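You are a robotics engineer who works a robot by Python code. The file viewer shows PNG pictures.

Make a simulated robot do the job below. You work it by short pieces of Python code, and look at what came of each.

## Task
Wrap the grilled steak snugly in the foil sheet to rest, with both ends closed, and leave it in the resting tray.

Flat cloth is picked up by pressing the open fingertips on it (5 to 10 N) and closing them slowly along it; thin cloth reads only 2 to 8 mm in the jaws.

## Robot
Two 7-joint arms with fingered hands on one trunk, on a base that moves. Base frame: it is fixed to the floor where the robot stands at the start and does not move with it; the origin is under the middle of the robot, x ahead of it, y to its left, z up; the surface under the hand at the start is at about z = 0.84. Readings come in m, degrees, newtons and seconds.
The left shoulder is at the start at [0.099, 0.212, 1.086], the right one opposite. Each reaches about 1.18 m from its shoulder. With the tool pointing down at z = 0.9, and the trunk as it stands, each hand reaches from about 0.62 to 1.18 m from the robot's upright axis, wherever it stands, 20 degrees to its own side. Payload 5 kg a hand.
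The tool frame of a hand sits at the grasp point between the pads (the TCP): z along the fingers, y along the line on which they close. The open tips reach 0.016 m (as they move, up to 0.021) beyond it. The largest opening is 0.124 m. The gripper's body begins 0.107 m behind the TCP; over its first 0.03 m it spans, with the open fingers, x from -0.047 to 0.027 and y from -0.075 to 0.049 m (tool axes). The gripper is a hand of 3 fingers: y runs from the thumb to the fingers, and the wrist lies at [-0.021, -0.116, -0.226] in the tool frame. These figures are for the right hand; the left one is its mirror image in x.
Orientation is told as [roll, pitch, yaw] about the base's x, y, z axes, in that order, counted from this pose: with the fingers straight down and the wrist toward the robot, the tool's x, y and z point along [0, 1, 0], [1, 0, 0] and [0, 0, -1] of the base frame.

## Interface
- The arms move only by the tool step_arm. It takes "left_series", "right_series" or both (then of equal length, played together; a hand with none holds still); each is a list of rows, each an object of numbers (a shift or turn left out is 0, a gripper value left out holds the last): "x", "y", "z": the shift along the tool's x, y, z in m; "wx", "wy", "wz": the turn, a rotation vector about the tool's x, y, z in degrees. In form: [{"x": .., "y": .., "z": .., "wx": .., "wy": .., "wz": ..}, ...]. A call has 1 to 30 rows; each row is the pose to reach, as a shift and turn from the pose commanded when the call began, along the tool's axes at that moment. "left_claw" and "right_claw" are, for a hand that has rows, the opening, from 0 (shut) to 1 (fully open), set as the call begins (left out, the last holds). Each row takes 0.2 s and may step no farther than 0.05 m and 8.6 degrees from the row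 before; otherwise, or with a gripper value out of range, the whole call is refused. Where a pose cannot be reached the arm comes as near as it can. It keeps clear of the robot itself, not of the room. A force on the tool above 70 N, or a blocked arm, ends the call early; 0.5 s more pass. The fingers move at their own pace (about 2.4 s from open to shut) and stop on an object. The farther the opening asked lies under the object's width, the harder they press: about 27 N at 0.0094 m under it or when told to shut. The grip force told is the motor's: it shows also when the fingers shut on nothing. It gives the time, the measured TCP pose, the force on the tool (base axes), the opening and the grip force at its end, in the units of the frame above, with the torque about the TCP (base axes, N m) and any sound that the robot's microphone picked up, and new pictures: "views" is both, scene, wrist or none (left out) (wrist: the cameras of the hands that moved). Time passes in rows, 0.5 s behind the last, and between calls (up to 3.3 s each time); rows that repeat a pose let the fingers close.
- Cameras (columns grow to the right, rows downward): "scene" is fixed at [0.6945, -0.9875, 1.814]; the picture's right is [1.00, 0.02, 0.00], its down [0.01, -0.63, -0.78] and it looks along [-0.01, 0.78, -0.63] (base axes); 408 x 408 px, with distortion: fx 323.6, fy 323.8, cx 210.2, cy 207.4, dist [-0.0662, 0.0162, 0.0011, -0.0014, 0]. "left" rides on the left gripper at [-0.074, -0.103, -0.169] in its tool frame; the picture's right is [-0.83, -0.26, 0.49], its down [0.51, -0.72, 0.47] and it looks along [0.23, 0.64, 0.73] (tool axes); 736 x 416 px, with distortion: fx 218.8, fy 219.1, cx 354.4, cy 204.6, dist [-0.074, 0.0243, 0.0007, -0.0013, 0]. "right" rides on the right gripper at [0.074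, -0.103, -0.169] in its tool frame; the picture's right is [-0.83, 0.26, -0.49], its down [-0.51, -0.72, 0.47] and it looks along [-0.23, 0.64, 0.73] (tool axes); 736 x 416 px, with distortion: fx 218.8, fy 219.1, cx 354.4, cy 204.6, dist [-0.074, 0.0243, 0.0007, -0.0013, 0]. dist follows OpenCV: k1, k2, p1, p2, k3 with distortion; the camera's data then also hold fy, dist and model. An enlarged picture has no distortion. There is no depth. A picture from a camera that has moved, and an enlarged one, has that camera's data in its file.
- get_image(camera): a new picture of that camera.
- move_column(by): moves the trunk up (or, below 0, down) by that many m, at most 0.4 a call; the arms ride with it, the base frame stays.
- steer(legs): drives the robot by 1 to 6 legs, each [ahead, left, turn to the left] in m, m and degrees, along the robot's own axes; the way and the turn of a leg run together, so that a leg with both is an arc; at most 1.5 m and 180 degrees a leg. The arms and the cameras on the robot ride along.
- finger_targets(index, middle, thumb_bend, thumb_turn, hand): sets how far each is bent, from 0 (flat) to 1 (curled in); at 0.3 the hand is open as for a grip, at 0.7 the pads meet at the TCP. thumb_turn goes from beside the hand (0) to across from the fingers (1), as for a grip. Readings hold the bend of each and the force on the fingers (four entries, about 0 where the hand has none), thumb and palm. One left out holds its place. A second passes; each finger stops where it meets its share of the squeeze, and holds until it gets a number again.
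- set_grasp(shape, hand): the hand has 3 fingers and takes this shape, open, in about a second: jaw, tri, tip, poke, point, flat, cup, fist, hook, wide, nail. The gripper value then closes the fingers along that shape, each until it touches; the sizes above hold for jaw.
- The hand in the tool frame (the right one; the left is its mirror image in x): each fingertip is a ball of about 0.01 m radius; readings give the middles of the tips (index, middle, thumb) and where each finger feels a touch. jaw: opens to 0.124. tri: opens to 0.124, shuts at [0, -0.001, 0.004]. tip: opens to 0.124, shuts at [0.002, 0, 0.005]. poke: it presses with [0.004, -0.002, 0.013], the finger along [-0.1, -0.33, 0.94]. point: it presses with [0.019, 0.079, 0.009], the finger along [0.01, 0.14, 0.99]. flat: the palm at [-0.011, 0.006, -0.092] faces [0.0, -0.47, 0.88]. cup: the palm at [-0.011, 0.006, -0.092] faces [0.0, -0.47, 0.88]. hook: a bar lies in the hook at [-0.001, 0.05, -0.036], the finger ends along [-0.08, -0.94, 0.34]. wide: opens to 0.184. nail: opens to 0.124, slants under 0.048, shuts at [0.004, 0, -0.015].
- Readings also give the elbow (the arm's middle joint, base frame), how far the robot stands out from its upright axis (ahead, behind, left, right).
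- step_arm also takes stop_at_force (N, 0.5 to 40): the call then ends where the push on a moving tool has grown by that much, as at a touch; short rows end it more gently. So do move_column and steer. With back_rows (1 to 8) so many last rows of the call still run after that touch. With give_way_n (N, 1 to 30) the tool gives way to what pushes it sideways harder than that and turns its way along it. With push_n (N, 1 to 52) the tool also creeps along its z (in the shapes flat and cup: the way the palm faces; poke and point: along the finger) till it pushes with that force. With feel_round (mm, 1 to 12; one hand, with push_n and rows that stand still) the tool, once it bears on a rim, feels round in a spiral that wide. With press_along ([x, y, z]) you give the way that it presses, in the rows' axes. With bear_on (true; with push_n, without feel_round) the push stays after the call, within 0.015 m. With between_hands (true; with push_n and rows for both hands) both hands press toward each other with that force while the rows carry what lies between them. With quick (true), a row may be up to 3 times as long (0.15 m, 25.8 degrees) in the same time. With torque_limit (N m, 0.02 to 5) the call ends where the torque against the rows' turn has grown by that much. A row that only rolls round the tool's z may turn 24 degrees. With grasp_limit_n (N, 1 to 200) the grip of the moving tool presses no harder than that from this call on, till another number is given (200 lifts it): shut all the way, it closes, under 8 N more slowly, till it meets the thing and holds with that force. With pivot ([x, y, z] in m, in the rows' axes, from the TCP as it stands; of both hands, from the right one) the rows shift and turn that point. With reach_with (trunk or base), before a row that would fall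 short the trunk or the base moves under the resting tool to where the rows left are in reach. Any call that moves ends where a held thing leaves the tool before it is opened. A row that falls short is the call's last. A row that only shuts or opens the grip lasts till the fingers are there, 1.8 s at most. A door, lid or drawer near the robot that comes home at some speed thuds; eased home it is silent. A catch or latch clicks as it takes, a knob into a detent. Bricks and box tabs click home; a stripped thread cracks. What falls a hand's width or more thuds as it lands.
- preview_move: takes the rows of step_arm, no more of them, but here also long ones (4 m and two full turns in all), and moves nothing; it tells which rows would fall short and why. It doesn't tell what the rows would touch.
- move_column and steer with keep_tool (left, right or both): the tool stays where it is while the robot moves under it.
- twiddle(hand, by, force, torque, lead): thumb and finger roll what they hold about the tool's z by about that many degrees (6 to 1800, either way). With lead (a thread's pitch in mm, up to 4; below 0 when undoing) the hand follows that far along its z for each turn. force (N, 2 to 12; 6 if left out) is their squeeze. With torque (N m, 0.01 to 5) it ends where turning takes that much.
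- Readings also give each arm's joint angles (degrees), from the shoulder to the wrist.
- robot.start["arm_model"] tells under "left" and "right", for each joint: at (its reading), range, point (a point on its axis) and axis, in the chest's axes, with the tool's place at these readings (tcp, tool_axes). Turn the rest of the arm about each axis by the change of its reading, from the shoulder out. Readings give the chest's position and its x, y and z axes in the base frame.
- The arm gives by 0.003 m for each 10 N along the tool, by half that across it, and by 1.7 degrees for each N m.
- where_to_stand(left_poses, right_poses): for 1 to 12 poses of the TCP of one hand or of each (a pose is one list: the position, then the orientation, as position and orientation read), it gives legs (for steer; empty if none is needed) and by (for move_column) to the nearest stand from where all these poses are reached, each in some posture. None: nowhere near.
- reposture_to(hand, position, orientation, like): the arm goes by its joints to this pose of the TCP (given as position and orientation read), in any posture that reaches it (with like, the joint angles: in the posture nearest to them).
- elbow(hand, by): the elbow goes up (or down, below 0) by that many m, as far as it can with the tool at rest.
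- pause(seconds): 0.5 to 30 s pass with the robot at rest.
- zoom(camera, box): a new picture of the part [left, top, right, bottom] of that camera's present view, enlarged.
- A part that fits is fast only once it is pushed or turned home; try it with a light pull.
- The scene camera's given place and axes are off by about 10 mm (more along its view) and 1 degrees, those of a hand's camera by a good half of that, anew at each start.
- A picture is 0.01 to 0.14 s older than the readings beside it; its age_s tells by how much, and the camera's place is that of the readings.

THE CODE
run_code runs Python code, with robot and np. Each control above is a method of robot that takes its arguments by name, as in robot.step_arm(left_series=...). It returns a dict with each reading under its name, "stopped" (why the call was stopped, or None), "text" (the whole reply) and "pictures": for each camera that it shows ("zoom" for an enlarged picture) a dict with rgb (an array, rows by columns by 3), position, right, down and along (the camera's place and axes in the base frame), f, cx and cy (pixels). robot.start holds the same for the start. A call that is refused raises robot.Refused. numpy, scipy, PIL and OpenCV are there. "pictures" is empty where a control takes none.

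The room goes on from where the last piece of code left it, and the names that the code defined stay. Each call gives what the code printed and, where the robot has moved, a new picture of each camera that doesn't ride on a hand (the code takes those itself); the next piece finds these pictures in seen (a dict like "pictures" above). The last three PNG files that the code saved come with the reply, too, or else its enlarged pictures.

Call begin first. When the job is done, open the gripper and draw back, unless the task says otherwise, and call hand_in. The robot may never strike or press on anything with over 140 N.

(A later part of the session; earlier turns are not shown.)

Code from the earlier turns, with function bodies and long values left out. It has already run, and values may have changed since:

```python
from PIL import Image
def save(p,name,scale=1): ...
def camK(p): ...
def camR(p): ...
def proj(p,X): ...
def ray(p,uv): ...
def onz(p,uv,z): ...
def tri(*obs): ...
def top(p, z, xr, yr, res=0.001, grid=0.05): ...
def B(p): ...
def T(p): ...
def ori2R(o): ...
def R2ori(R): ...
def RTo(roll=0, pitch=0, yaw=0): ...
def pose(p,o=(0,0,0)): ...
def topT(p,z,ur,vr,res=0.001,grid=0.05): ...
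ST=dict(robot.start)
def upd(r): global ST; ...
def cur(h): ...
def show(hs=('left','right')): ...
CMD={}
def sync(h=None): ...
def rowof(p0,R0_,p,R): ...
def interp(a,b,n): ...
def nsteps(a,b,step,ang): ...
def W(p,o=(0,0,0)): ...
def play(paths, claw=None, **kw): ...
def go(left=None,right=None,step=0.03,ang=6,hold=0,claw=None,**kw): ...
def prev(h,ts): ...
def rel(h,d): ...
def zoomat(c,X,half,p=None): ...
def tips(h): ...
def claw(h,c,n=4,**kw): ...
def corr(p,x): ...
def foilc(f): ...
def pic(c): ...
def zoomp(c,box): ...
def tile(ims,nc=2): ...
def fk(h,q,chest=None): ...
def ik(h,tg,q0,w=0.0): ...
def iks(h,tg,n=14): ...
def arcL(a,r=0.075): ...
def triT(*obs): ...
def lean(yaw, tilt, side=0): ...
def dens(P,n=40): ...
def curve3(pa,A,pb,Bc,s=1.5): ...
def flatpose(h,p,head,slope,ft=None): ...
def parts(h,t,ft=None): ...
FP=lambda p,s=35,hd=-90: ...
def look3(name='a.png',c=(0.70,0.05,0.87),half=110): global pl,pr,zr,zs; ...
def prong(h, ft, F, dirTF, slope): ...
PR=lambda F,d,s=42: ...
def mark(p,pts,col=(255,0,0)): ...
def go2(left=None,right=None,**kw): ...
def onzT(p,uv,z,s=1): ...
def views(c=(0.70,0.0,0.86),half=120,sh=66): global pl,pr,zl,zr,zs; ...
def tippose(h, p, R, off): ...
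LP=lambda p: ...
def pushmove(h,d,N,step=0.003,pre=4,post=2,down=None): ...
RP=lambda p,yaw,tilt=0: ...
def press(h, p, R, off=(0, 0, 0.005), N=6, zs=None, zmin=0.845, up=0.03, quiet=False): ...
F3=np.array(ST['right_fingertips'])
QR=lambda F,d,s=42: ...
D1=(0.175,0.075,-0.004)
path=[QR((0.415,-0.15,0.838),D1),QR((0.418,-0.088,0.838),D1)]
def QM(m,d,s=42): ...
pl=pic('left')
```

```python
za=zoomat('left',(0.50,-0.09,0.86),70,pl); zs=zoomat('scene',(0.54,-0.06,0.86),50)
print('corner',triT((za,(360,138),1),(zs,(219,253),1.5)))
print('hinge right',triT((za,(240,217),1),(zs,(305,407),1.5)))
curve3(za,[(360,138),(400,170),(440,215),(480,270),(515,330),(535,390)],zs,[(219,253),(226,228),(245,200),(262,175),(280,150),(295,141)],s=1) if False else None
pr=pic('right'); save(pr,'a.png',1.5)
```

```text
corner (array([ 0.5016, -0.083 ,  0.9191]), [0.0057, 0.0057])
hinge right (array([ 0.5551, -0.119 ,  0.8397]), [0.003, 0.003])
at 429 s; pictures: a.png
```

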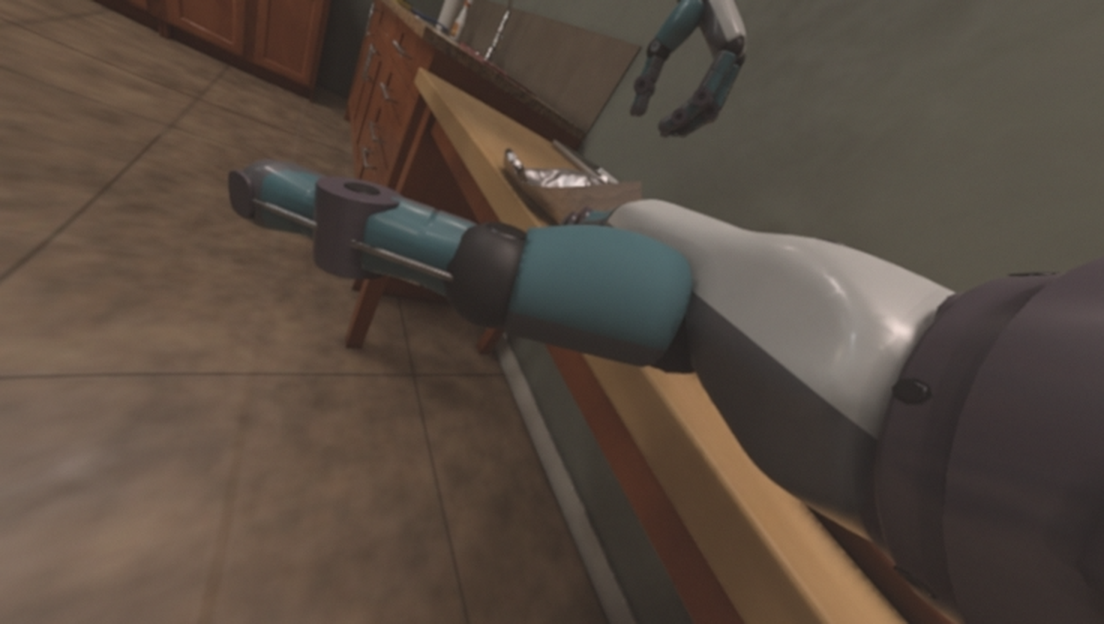

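```python
print(onzT(za,(277,122),0.856),onzT(za,(6,191),0.856))
go(left=W((0.53,0.03,1.02),lean(-40,0)))
show('left')
pl=pic('left'); zb=zoomat('left',(0.52,-0.07,0.87),100,pl); save(zb,'a.png',1.5)
save(zoomat('scene',(0.52,-0.07,0.88),35),'b.png',2)
```

```text
[ 0.53  -0.172  0.856] [ 0.693 -0.171  0.856]
left T [0.5292 0.0314 1.0188] ori [  0.2  -0.2 -39.9] F [-0.3  0.   0.2] gap 0.0242 gf 0.1 ff [0.1, 0.1, 0.0, 0.1, 0.0, 0.0] q [122.9, 37.9, -60.3, 109.7, 77.3, -84.0, 28.1]
at 430 s; pictures: scene, a.png, b.png
```

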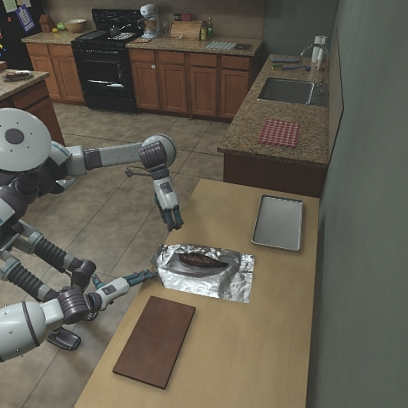

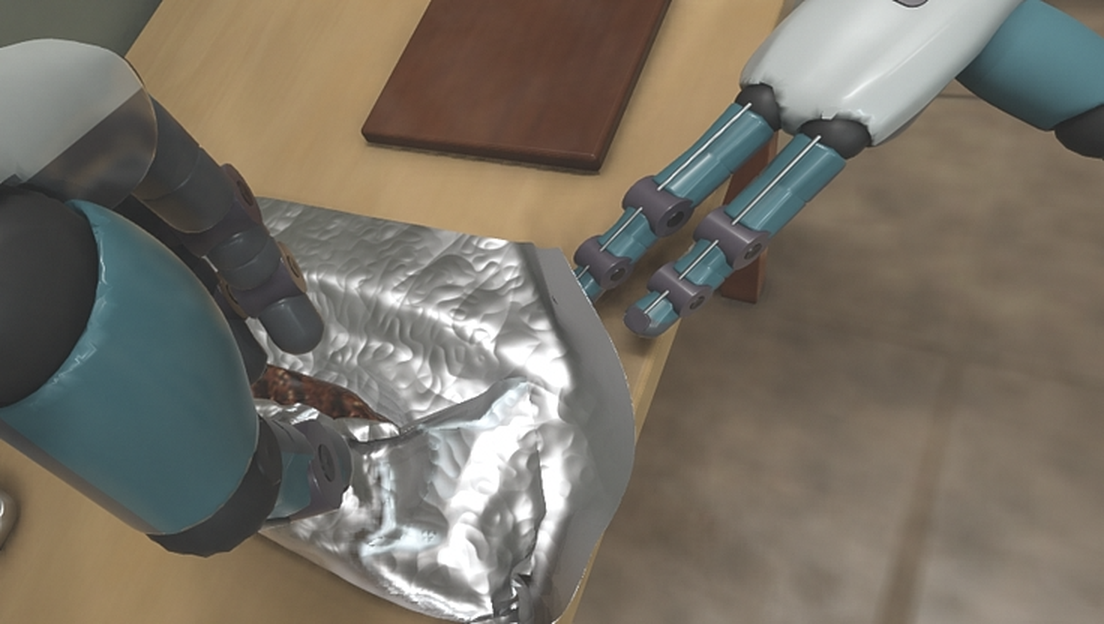

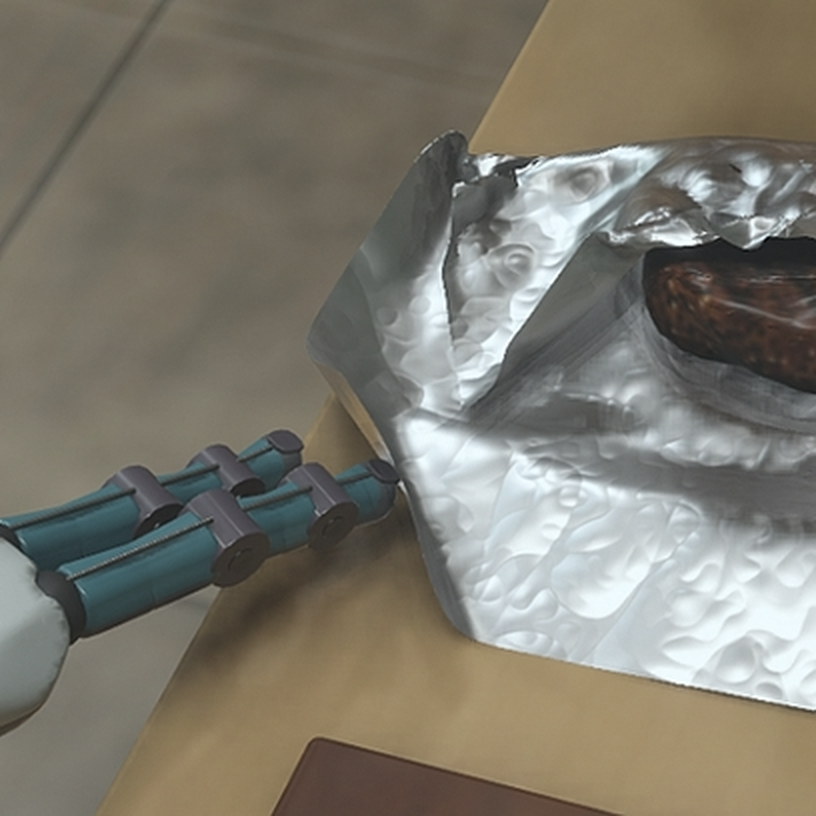

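```python
print('corner',triT((za,(360,138),1),(zb,(560,248),1.5)))
print('hinge right',triT((za,(240,217),1),(zb,(527,243),1.5)))
def curve3s(pa,A,sa,pb,Bc,sb):
    Bd=dens(Bc); rb=[ray(pb,(u+0.5)/sb-0.5) for u in Bd]
    for a in A:
        o,v=ray(pa,(np.array(a,float)+0.5)/sa-0.5); best=None
        for (o2,v2) in rb:
            n=np.cross(v,v2); d=abs((o2-o)@n)/np.linalg.norm(n)
            if best is None or d<best[0]:
                t=np.linalg.lstsq(np.c_[v,-v2],o2-o,rcond=None)[0][0]; best=(d,o+t*v)
        print(a,np.round(T(best[1]),3),round(best[0],4))
curve3s(za,[(360,138),(400,174),(440,215),(482,270),(515,330),(535,390)],1,zb,[(560,248),(585,295),(612,340),(630,390),(635,440),(625,490),(600,545),(575,595),(550,624)],1.5)
```

```text
corner (array([ 0.5063, -0.0866,  0.9133]), [0.0004, 0.0004])
hinge right (array([ 0.5524, -0.1218,  0.8381]), [0.0001, 0.0001])
(360, 138) [ 0.506 -0.086  0.913] 0.0002
(400, 174) [ 0.494 -0.074  0.9  ] 0.0003
(440, 215) [ 0.48  -0.063  0.883] 0.0001
(482, 270) [ 0.468 -0.044  0.866] 0.0002
(515, 330) [ 0.461 -0.019  0.856] 0.0001
(535, 390) [0.461 0.008 0.855] 0.0002
at 430 s; pictures: none, as the robot has not moved
```

```python
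go2(right=[QM((0.505,-0.13,0.875),D1,36),QM((0.52,-0.19,0.92),D1,40),QM((0.72,-0.22,0.92),D1,42)],step=0.015)
pl=pic('left'); zb=zoomat('left',(0.51,-0.08,0.87),90,pl)
go(left=W((0.62,0.06,0.99),lean(-70,0)))
pl=pic('left'); za=zoomat('left',(0.51,-0.08,0.87),90,pl)
tile([za,zb],1).save('a.png')
```

```text
stopped: stopped in row 3 (right hand): the held thing left the tool; the commanded pose is now the measured one
at 438 s; pictures: scene, a.png
```

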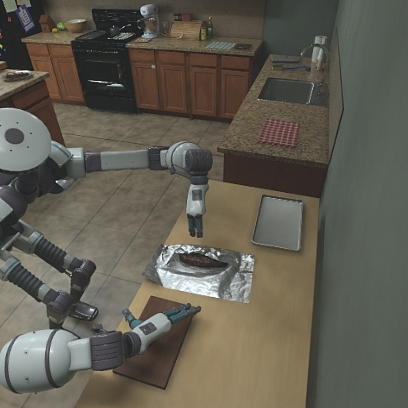

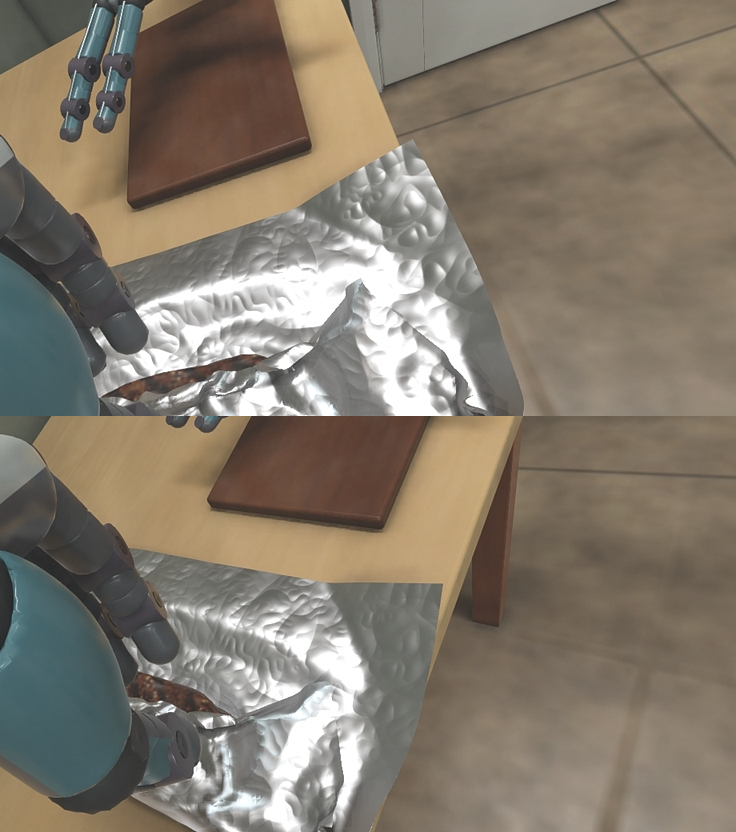

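```python
print('corner',triT((za,(414,140),1),(zb,(442,168),1)))
print('hinge right',triT((za,(301,206),1),(zb,(329,166),1)))
curve3s(za,[(435,175),(455,215),(475,260),(495,310)],1,zb,[(442,168),(434,230),(420,290),(405,340),(385,385)],1)
go(right=QM((0.68,-0.22,0.98),D1,42))
upd(robot.set_grasp(shape='jaw',hand='right')); upd(robot.pause(seconds=2)); print(ST['right_fingertips'])
claw('right',0.35,4); print(ST['right_fingertips'])
for yaw,tl in ((65,40),(80,40),(90,30)):
    print(prev('right',[W((0.50,-0.2,0.95),lean(yaw,tl)),W((0.48,-0.10,0.875),lean(yaw,tl)),W((0.475,-0.04,0.95),lean(90,0)),W((0.475,0.08,0.90),lean(90,-25))])[:250])
```

```text
corner (array([ 0.4675, -0.1154,  0.8816]), [0.0009, 0.0009])
hinge right (array([ 0.5451, -0.1132,  0.853 ]), [0.002, 0.002])
(435, 175) [ 0.463 -0.086  0.877] 0.0003
(455, 215) [ 0.461 -0.058  0.87 ] 0.0
(475, 260) [ 0.459 -0.029  0.864] 0.0001
(495, 310) [0.46  0.002 0.862] 0.0002
[[0.009, 0.0712, 0.0037], [-0.0156, 0.0721, 0.0049], [0.0006, -0.0721, 0.0017]]
[[0.0076, 0.0308, 0.004], [-0.0145, 0.0304, 0.005], [0.0003, -0.0319, 0.0024]]
every row is in reach
right fingertips at the last pose, as now bent (base frame): [[0.477, -0.021, 0.883], [0.499, -0.027, 0.883], [0.47, -0.077, 0.912]]
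every row is in reach
right fingertips at the last pose, as now bent (base frame): [[0.477, -0.021, 0.883], [0.499, -0.027, 0.883], [0.47, -0.077, 0.912]]
every row is in reach
right fingertips at the last pose, as now bent (base frame): [[0.477, -0.021, 0.883], [0.499, -0.027, 0.883], [0.47, -0.077, 0.912]]
at 445 s; pictures: scene
```

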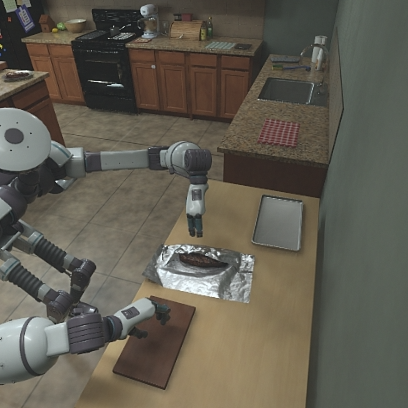

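```python
Rr=lean(78,45)
PP=lambda p,R: tippose('right',p,R,(0,0,0.004))
go(right=[PP((0.50,-0.2,0.95),Rr),PP((0.478,-0.15,0.878),Rr)],claw=0.27)
go2(right=PP((0.489,-0.093,0.873),Rr),step=0.006,hold=1)
print(tips('right'))
pl=pic('left'); a=zoomat('left',(0.49,-0.09,0.87),60,pl); b=zoomat('scene',(0.49,-0.09,0.87),35)
claw('right',0.0,7,grasp_limit_n=10)
show('right')
pl=pic('left'); c=zoomat('left',(0.49,-0.09,0.87),60,pl); d=zoomat('scene',(0.49,-0.09,0.87),35)
tile([a,b,c,d]).save('a.png')
```

```text
[[ 0.4853 -0.0731  0.8911]
 [ 0.5082 -0.0781  0.8922]
 [ 0.485  -0.1117  0.8553]]
right T [ 0.4885 -0.0957  0.8767] ori [  0.1 -45.1  78. ] F [-0.7 -0.6  0.6] gap 0.0 gf 10.2 ff [0.1, 0.1, 0.0, 0.1, 0.0, 0.1] q [86.9, 61.5, -52.4, 112.0, 140.2, -37.3, -67.0]
at 453 s; pictures: scene, a.png
```

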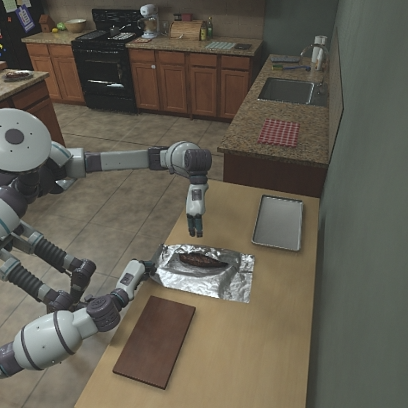

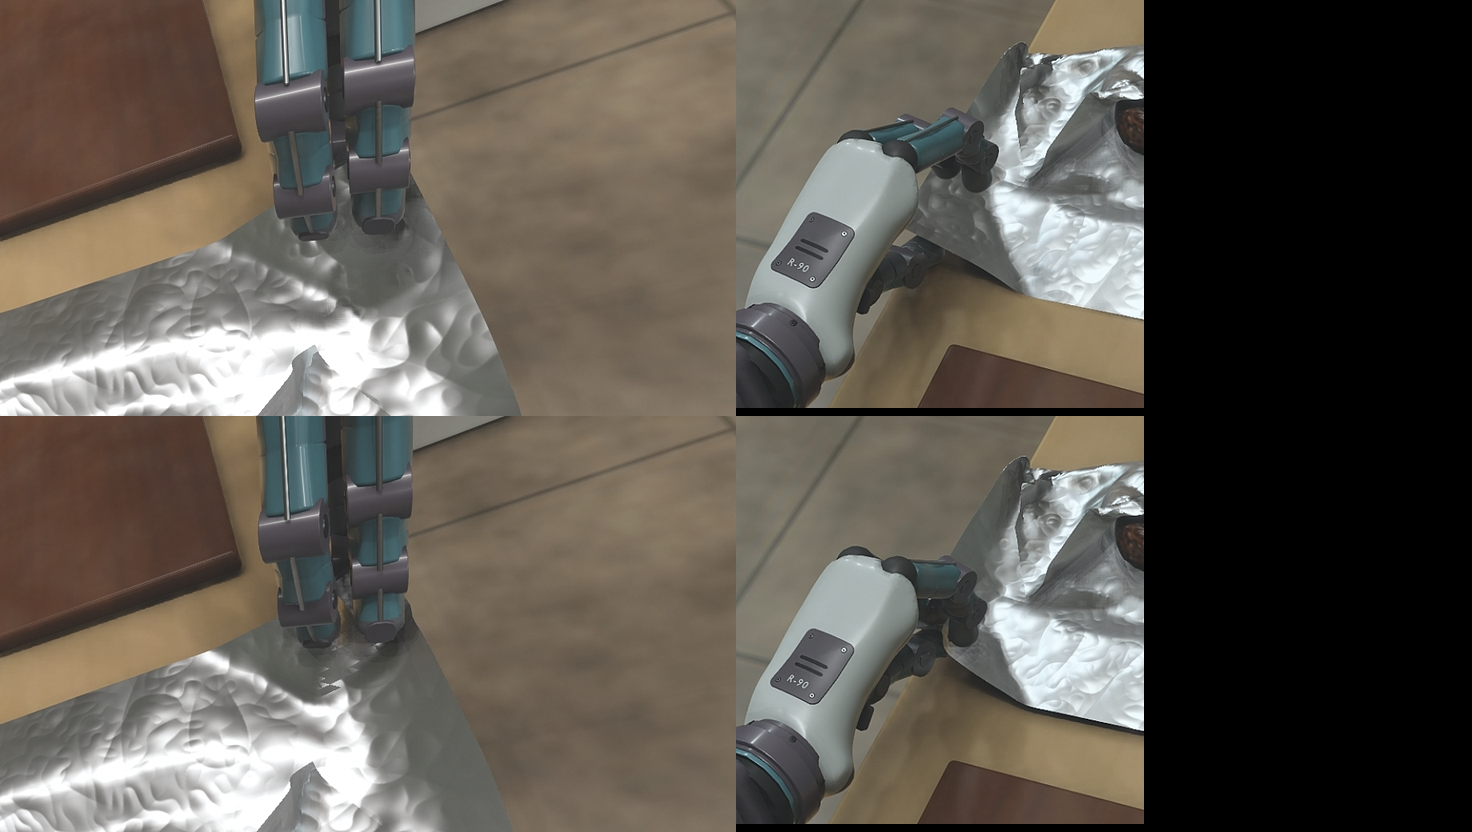

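```python
go(left=W((0.70,0.06,1.0),lean(-70,0)))
go2(right=[PP((0.484,-0.085,0.895),lean(82,42)),PP((0.481,-0.068,0.917),lean(86,33)),PP((0.481,-0.045,0.932),lean(88,22))],step=0.005,ang=3,hold=1)
show('right')
pl=pic('left'); za=zoomat('left',(0.66,-0.06,0.88),140,pl); save(za,'a.png',1.5); zs=zoomat('scene',(0.66,0.0,0.87),70); save(zs,'b.png',2)
```

```text
right T [ 0.48   -0.048   0.9376] ori [ -0.3 -22.   88.1] F [ 0.3 -0.  -0.4] gap 0.0 gf 10.2 ff [0.0, 0.0, 0.0, 0.0, 0.0, 0.0] q [113.6, 52.9, -66.2, 109.8, 120.3, -55.2, -39.6]
at 460 s; pictures: scene, a.png, b.png
```

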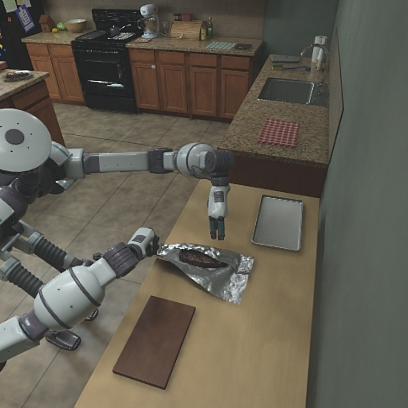

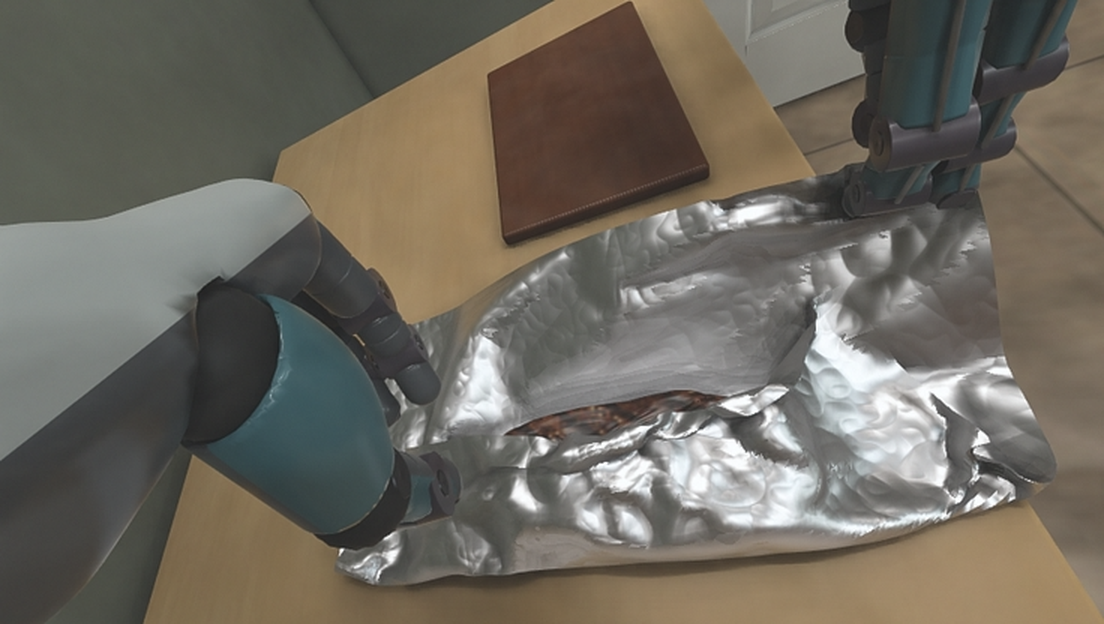

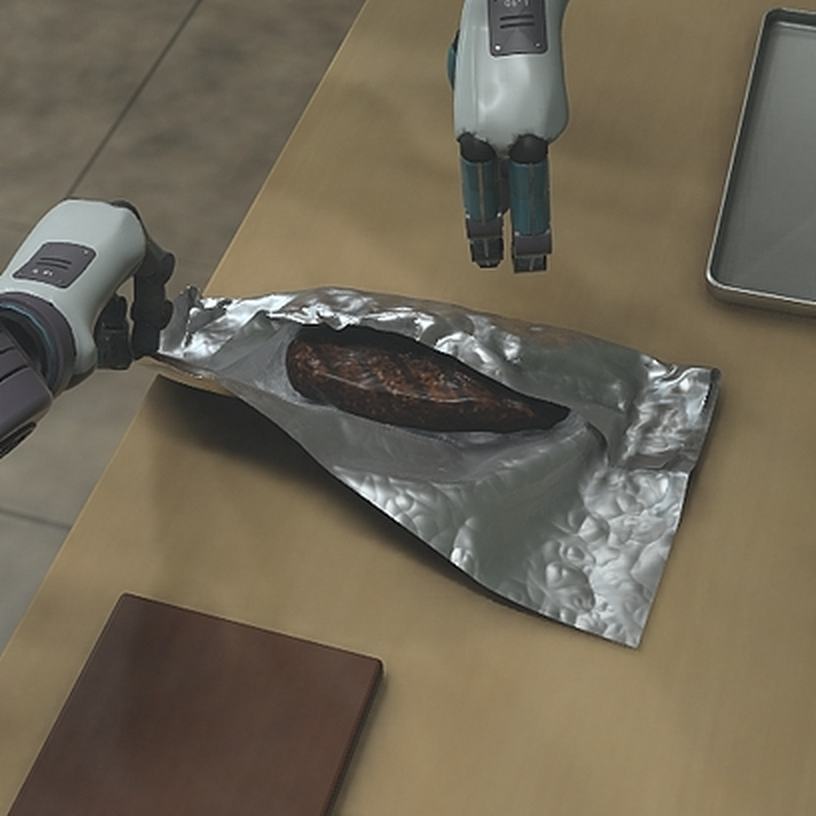

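```python
curve3s(zs,[(220,388),(270,420),(330,473),(400,525),(470,575),(520,603)],2,za,[(840,172),(760,188),(700,202),(620,226),(560,248),(510,272),(470,300),(450,313),(415,324)],1.5)
print(onzT(zs,(640,647),0.842,2))
for tl in (-20,-30,-40):
    print(tl,prev('left',[W((0.70,-0.08,0.95),lean(-90,tl)),W((0.70,-0.08,0.88),lean(-90,tl)),W((0.70,0.0,0.95),lean(-90,0)),W((0.70,0.09,0.90),lean(-90,25))])[:250])
```

```text
(220, 388) [ 0.559 -0.071  0.936] 0.0002
(270, 420) [ 0.595 -0.079  0.927] 0.0001
(330, 473) [ 0.638 -0.093  0.908] 0.0
(400, 525) [ 0.686 -0.103  0.886] 0.0001
(470, 575) [ 0.731 -0.107  0.86 ] 0.0002
(520, 603) [ 0.764 -0.11   0.848] 0.0001
[ 0.84  -0.116  0.842]
-20 every row is in reach
left fingertips at the last pose, as now bent (base frame): [[0.686, -0.115, 0.904], [0.708, -0.121, 0.904], [0.704, -0.077, 0.886]]
-30 every row is in reach
left fingertips at the last pose, as now bent (base frame): [[0.686, -0.115, 0.904], [0.708, -0.121, 0.904], [0.704, -0.077, 0.886]]
-40 every row is in reach
left fingertips at the last pose, as now bent (base frame): [[0.686, -0.115, 0.904], [0.708, -0.121, 0.904], [0.704, -0.077, 0.886]]
at 460 s; pictures: scene
```

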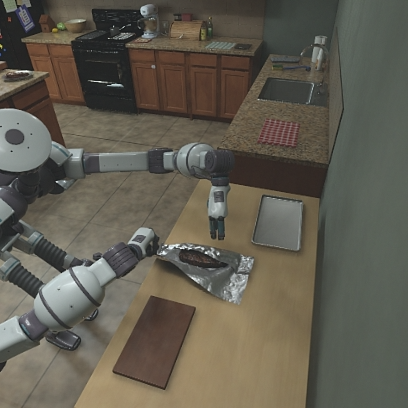

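```python
go2(right=[PP((0.48,-0.025,0.94),lean(90,12))],step=0.005,ang=3,hold=1)
PL=lambda p,R: tippose('left',p,R,(0,0,0.004))
Rl=lean(-100,-30)
go(left=[PL((0.72,0.0,0.99),lean(-85,-10)),PL((0.705,-0.095,0.95),Rl)],claw=0.4)
show(); print(tips('left'))
pl=pic('left'); za=zoomat('left',(0.69,-0.09,0.89),90,pl); save(za,'a.png',1.5); zs=zoomat('scene',(0.66,-0.04,0.87),55); save(zs,'b.png',2)
```

```text
left T [ 0.7039 -0.0966  0.9532] ori [   0.1   30.2 -100.2] F [0.3 0.3 1. ] gap 0.0462 gf 0.1 ff [0.1, 0.0, 0.0, 0.0, 0.0, 0.0] q [133.0, -4.6, -76.9, 37.1, 89.2, -98.5, -58.1]
right T [ 0.4785 -0.027   0.9456] ori [ -0.3 -12.1  90.2] F [-0.1  0.1 -0.1] gap 0.0 gf 10.0 ff [0.0, 0.1, 0.0, 0.0, 0.0, 0.0] q [119.4, 47.6, -70.1, 108.0, 114.3, -62.3, -33.1]
[[ 0.6913 -0.1221  0.9315]
 [ 0.7145 -0.1258  0.9314]
 [ 0.7101 -0.0642  0.968 ]]
at 465 s; pictures: scene, a.png, b.png
```

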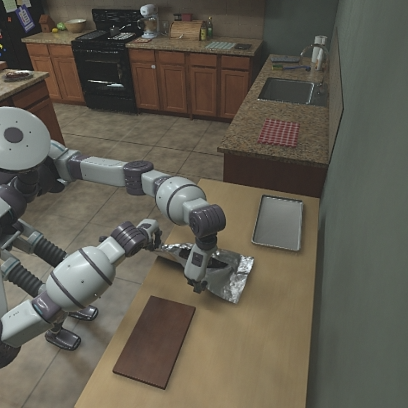

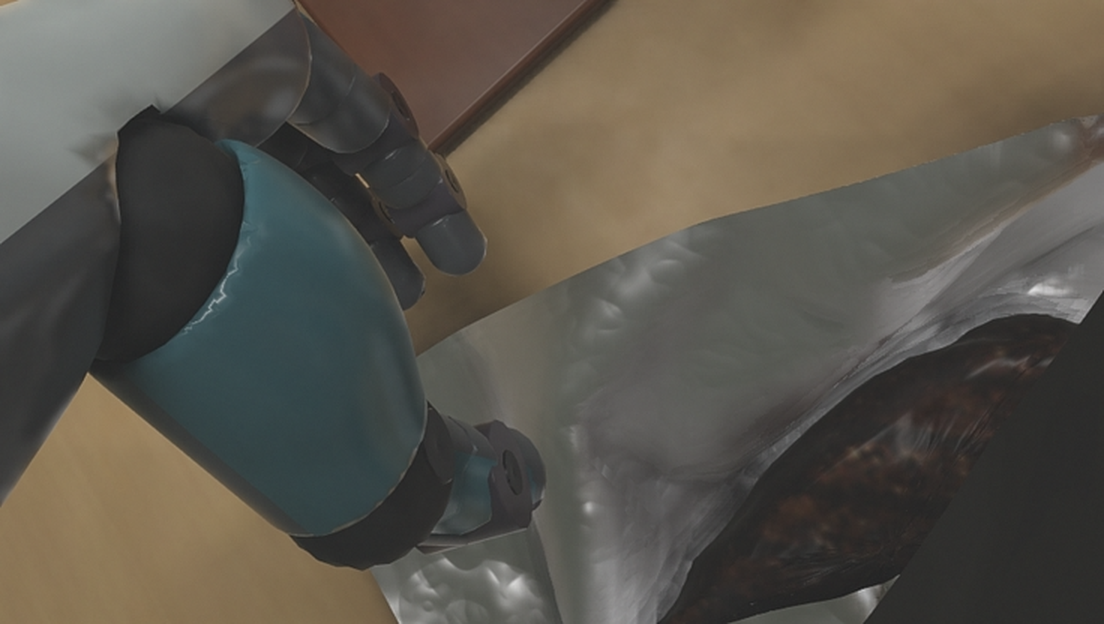

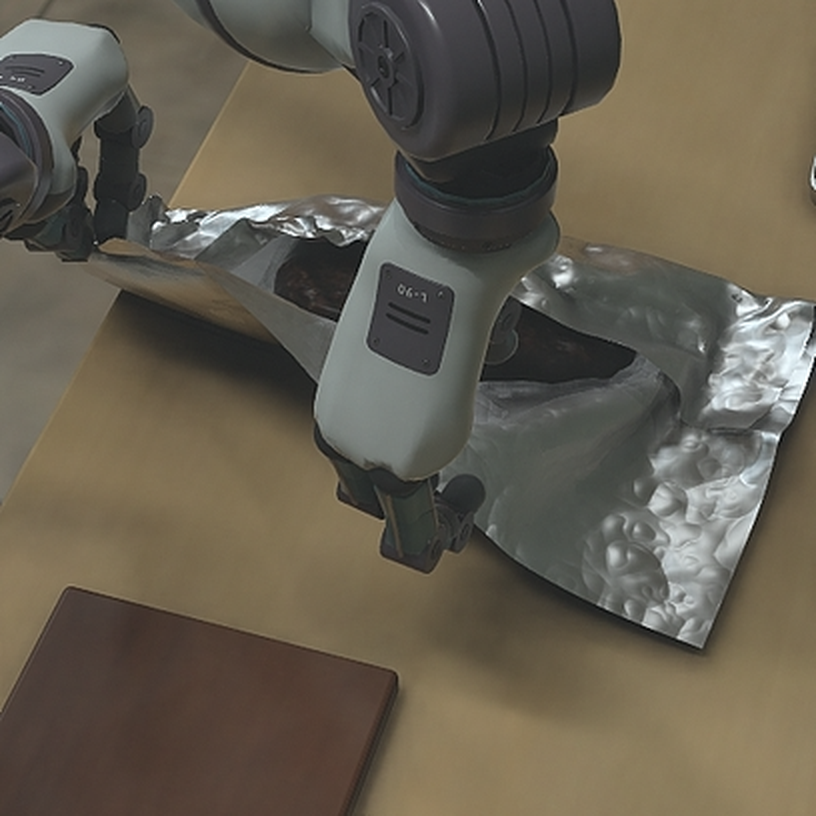

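```python
curve3s(za,[(1100,115),(900,168),(700,222),(600,265),(520,300),(450,335),(416,357)],1.5,zs,[(205,262),(260,320),(315,390),(400,460),(480,528),(540,572),(620,615),(705,650)],2)
```

```text
(1100, 115) [ 0.551 -0.043  0.953] 0.006
(900, 168) [ 0.586 -0.059  0.942] 0.0001
(700, 222) [ 0.63  -0.079  0.914] 0.0002
(600, 265) [ 0.664 -0.089  0.9  ] 0.0002
(520, 300) [ 0.697 -0.098  0.884] 0.0003
(450, 335) [ 0.732 -0.106  0.868] 0.0001
(416, 357) [ 0.753 -0.109  0.858] 0.0001
at 465 s; pictures: none, as the robot has not moved
```

```python
go2(left=[PL((0.697,-0.098,0.92),Rl),PL((0.697,-0.097,0.878),Rl),PL((0.697,-0.08,0.878),Rl)],step=0.008,hold=1)
print(tips('left'))
pl=pic('left'); a=zoomat('left',(0.69,-0.085,0.88),70,pl)
claw('left',0.0,8,grasp_limit_n=10)
show('left')
pl=pic('left'); b=zoomat('left',(0.69,-0.085,0.88),70,pl); c=zoomat('scene',(0.66,-0.04,0.87),55)
tile([a,b,c]).save('a.png')
```

```text
[[ 0.6831 -0.1067  0.8584]
 [ 0.7063 -0.1104  0.8583]
 [ 0.7018 -0.0488  0.8949]]
left T [ 0.6956 -0.0814  0.88  ] ori [   0.1   30.2 -100.1] F [0.8 0.5 0.3] gap 0.0001 gf 10.1 ff [0.0, 0.1, 0.1, 0.1, 0.0, 0.0] q [130.8, 1.1, -85.1, 47.1, 94.6, -91.8, -54.4]
at 472 s; pictures: scene, a.png
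```

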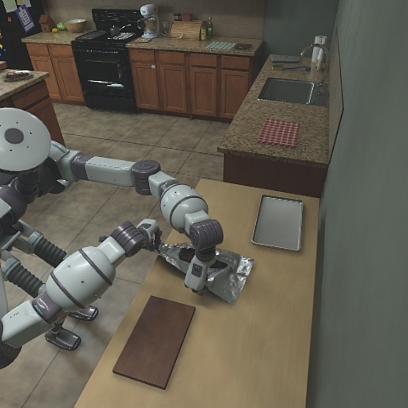

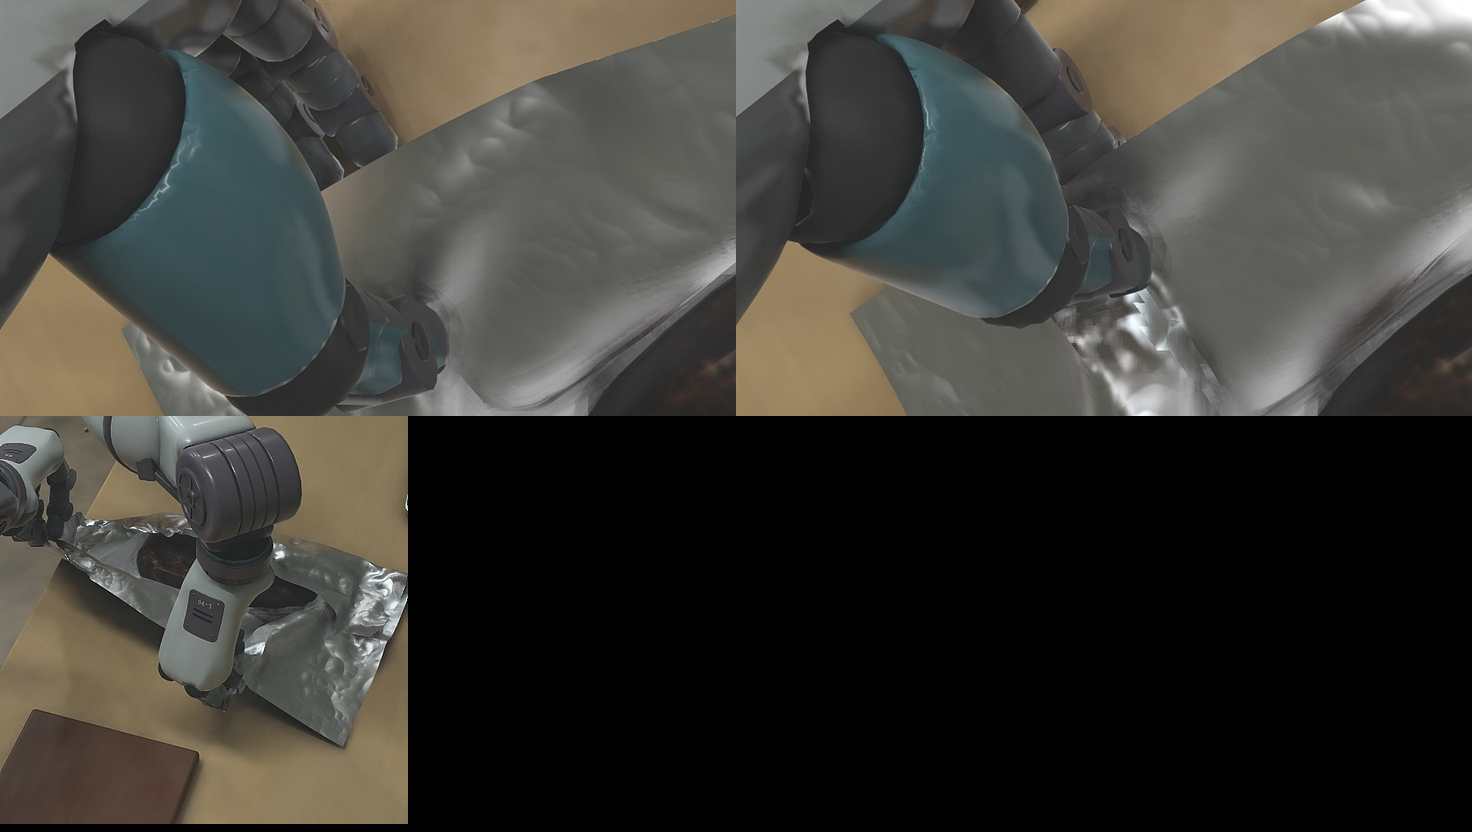

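```python
Lp=[PL((0.705,-0.068,0.905),lean(-96,-28)),PL((0.710,-0.04,0.932),lean(-92,-20)),PL((0.713,-0.01,0.946),lean(-88,-10)),PL((0.713,0.02,0.951),lean(-87,0))]
Rp=[PP((0.481,-0.025,0.94),lean(90,12)),PP((0.482,-0.022,0.941),lean(91,11)),PP((0.483,-0.012,0.943),lean(92,6)),PP((0.484,0.008,0.944),lean(93,0))]
go2(left=Lp,right=Rp,step=0.005,ang=3,hold=1)
show()
views(c=(0.64,0.02,0.88),half=150,sh=70)
```

```text
left T [0.7114 0.0208 0.9549] ori [  0.1  -0.2 -86.9] F [-0.1 -0.4 -1.1] gap 0.0001 gf 9.3 ff [0.1, 0.0, 0.0, 0.1, 0.0, 0.0] q [125.8, 20.9, -69.4, 58.7, 106.7, -82.1, -49.8]
right T [0.4829 0.0066 0.9486] ori [-0.4 -0.2 93.3] F [-0.7 -1.1  0.5] gap 0.0 gf 9.7 ff [0.0, 0.0, 0.1, 0.0, 0.0, 0.0] q [125.7, 39.0, -74.6, 104.0, 109.3, -71.0, -28.3]
at 485 s; pictures: scene, a.png, b.png, c.png
```

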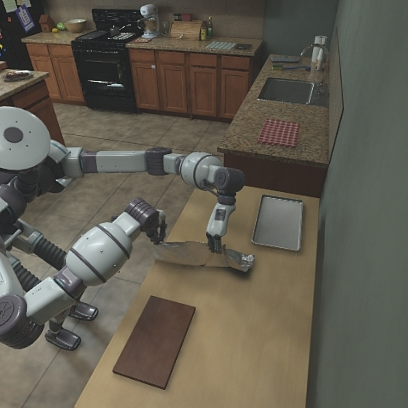

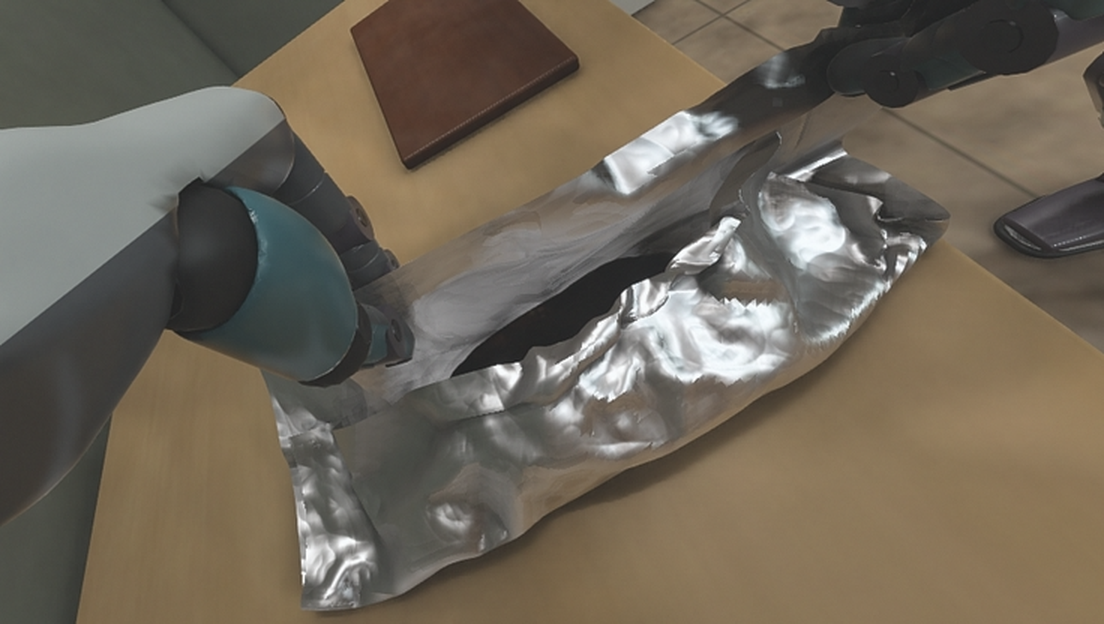

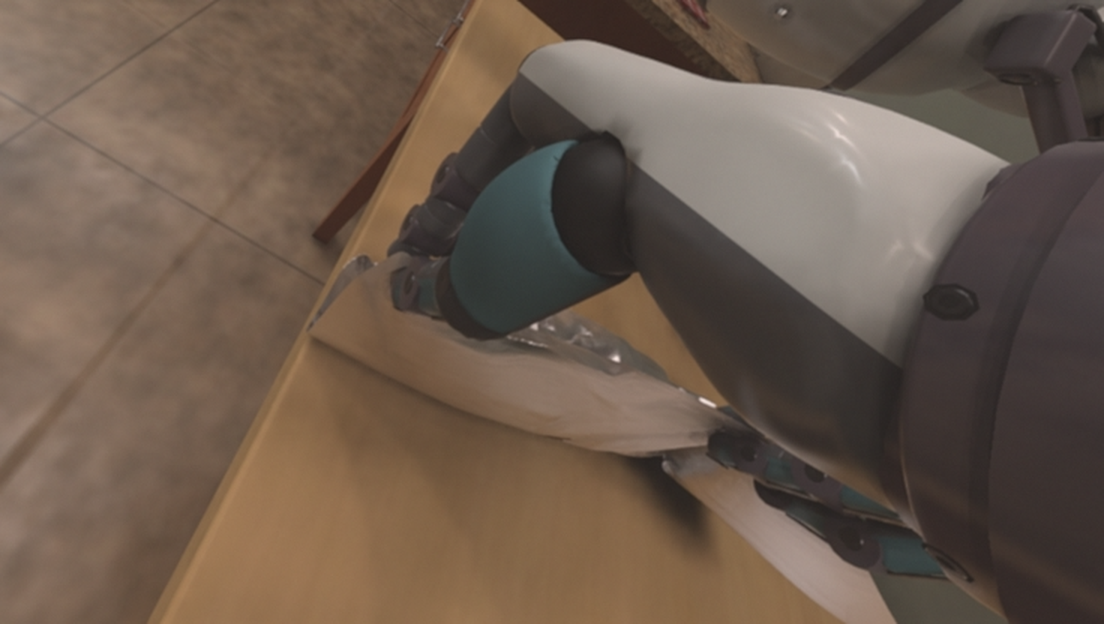

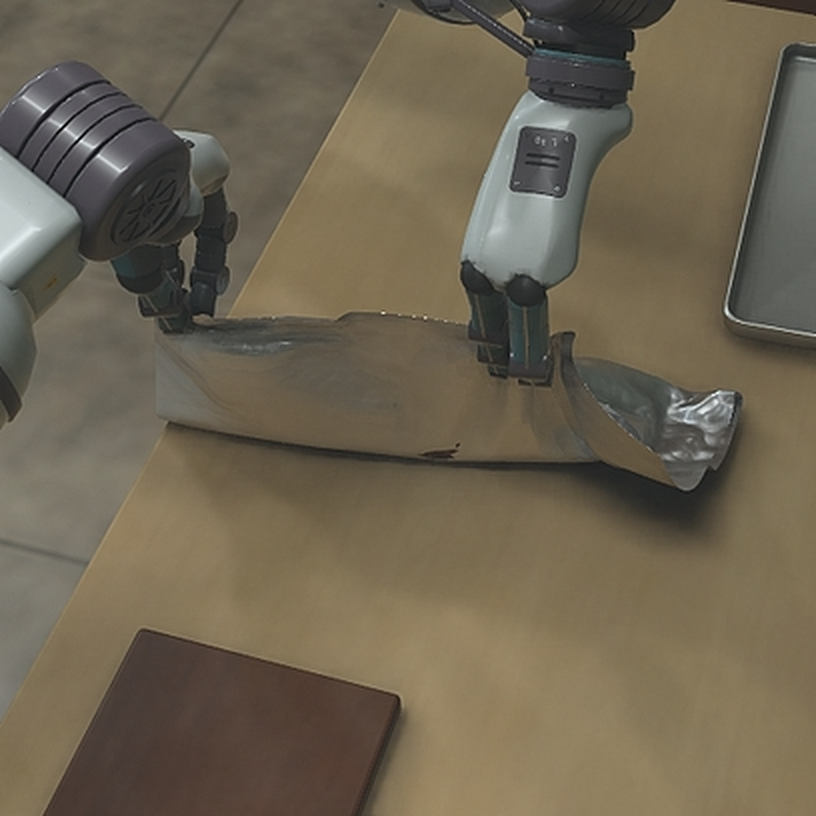

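```python
a=zoomat('scene',(0.78,0.03,0.89),34); b=zoomat('scene',(0.66,0.0,0.86),34)
tile([Image.fromarray(a['rgb']).resize((700,700),Image.LANCZOS),Image.fromarray(b['rgb']).resize((700,700),Image.LANCZOS)]).save('a.png')
save(pl,'b.png',1.5); save(pr,'c.png',1.5)
```

```text
at 485 s; pictures: a.png, b.png, c.png
```

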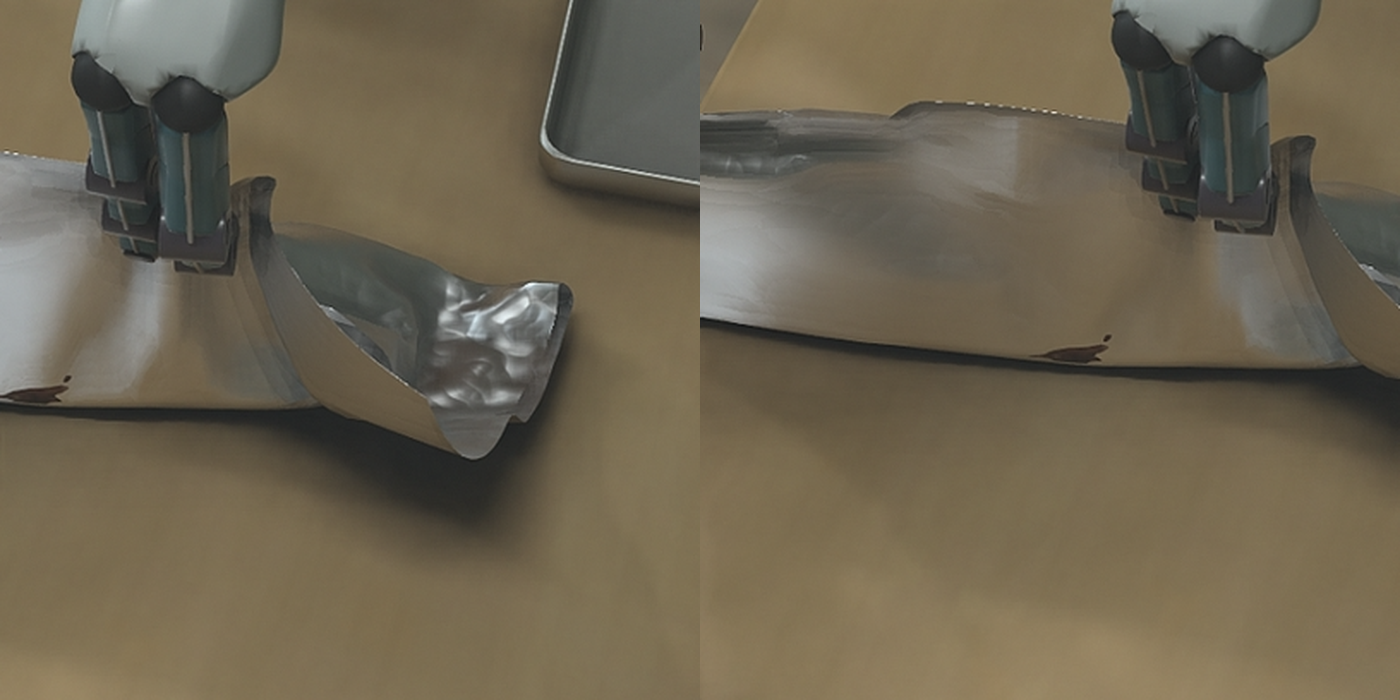

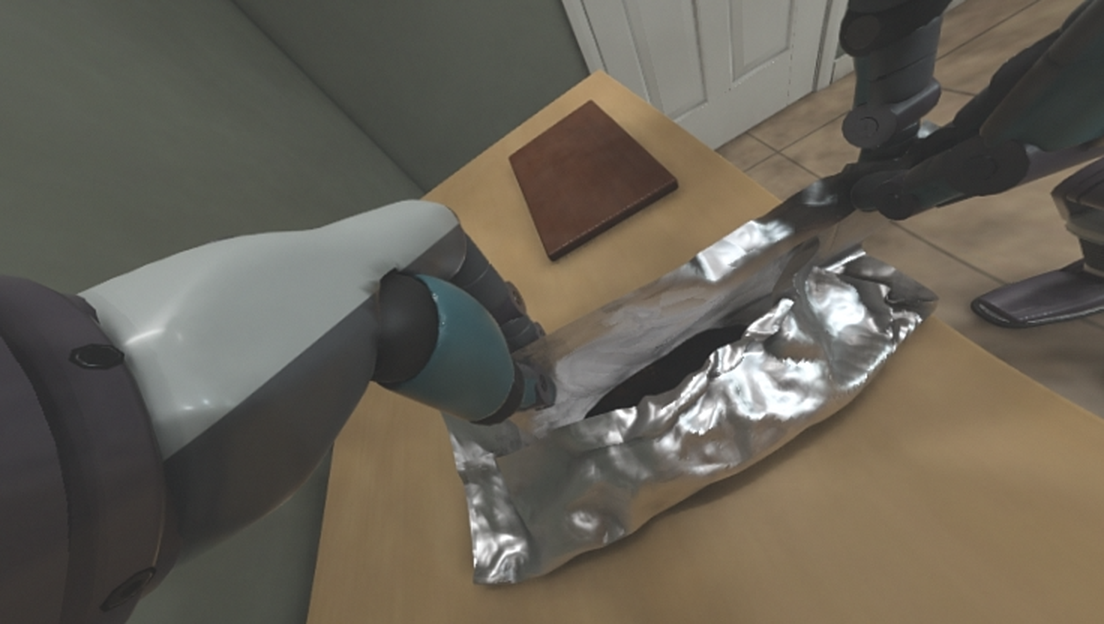

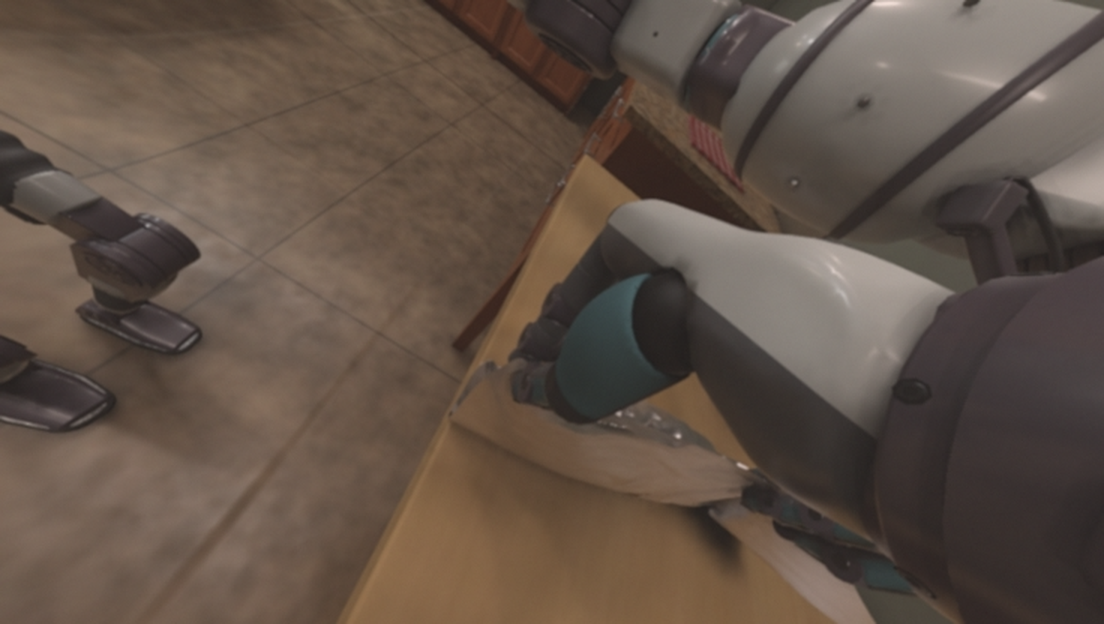

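```python
Lp=[PL((0.713,0.04,0.944),lean(-87,10)),PL((0.713,0.066,0.931),lean(-87,22)),PL((0.713,0.084,0.912),lean(-87,32))]
Rp=[PP((0.484,0.025,0.94),lean(92,-6)),PP((0.484,0.05,0.927),lean(90,-14)),PP((0.484,0.07,0.908),lean(88,-20))]
print(robot.preview_move(left_series=[rowof(*CMD['left'],*t) for t in Lp],right_series=[rowof(*CMD['right'],*t) for t in Rp])['text'][:300])
go2(left=Lp,right=Rp,step=0.005,ang=3,hold=1)
show()
views(c=(0.64,0.04,0.88),half=150,sh=70)
```

```text
every row is in reach
left fingertips at the last pose, as now bent (base frame): [[0.699, -0.109, 0.914], [0.725, -0.11, 0.913], [0.711, -0.098, 0.907]]
right fingertips at the last pose, as now bent (base frame): [[0.478, -0.053, 0.905], [0.5, -0.064, 0.908], [0.482, -0.069, 0.912]]
left T [0.7118 0.0869 0.9169] ori [  0.1 -32.1 -86.9] F [-0.5 -0.2  0.1] gap 0.0001 gf 10.0 ff [0.0, 0.0, 0.0, 0.1, 0.0, 0.0] q [108.4, 30.5, -52.8, 61.6, 124.3, -73.6, -66.5]
right T [0.4825 0.0699 0.9112] ori [ 0.  19.9 88.3] F [0.8 0.  0. ] gap 0.0 gf 10.3 ff [0.0, 0.1, 0.1, 0.1, 0.1, 0.1] q [132.5, 24.9, -84.9, 98.5, 99.7, -79.9, -13.5]
at 490 s; pictures: scene, a.png, b.png, c.png
```

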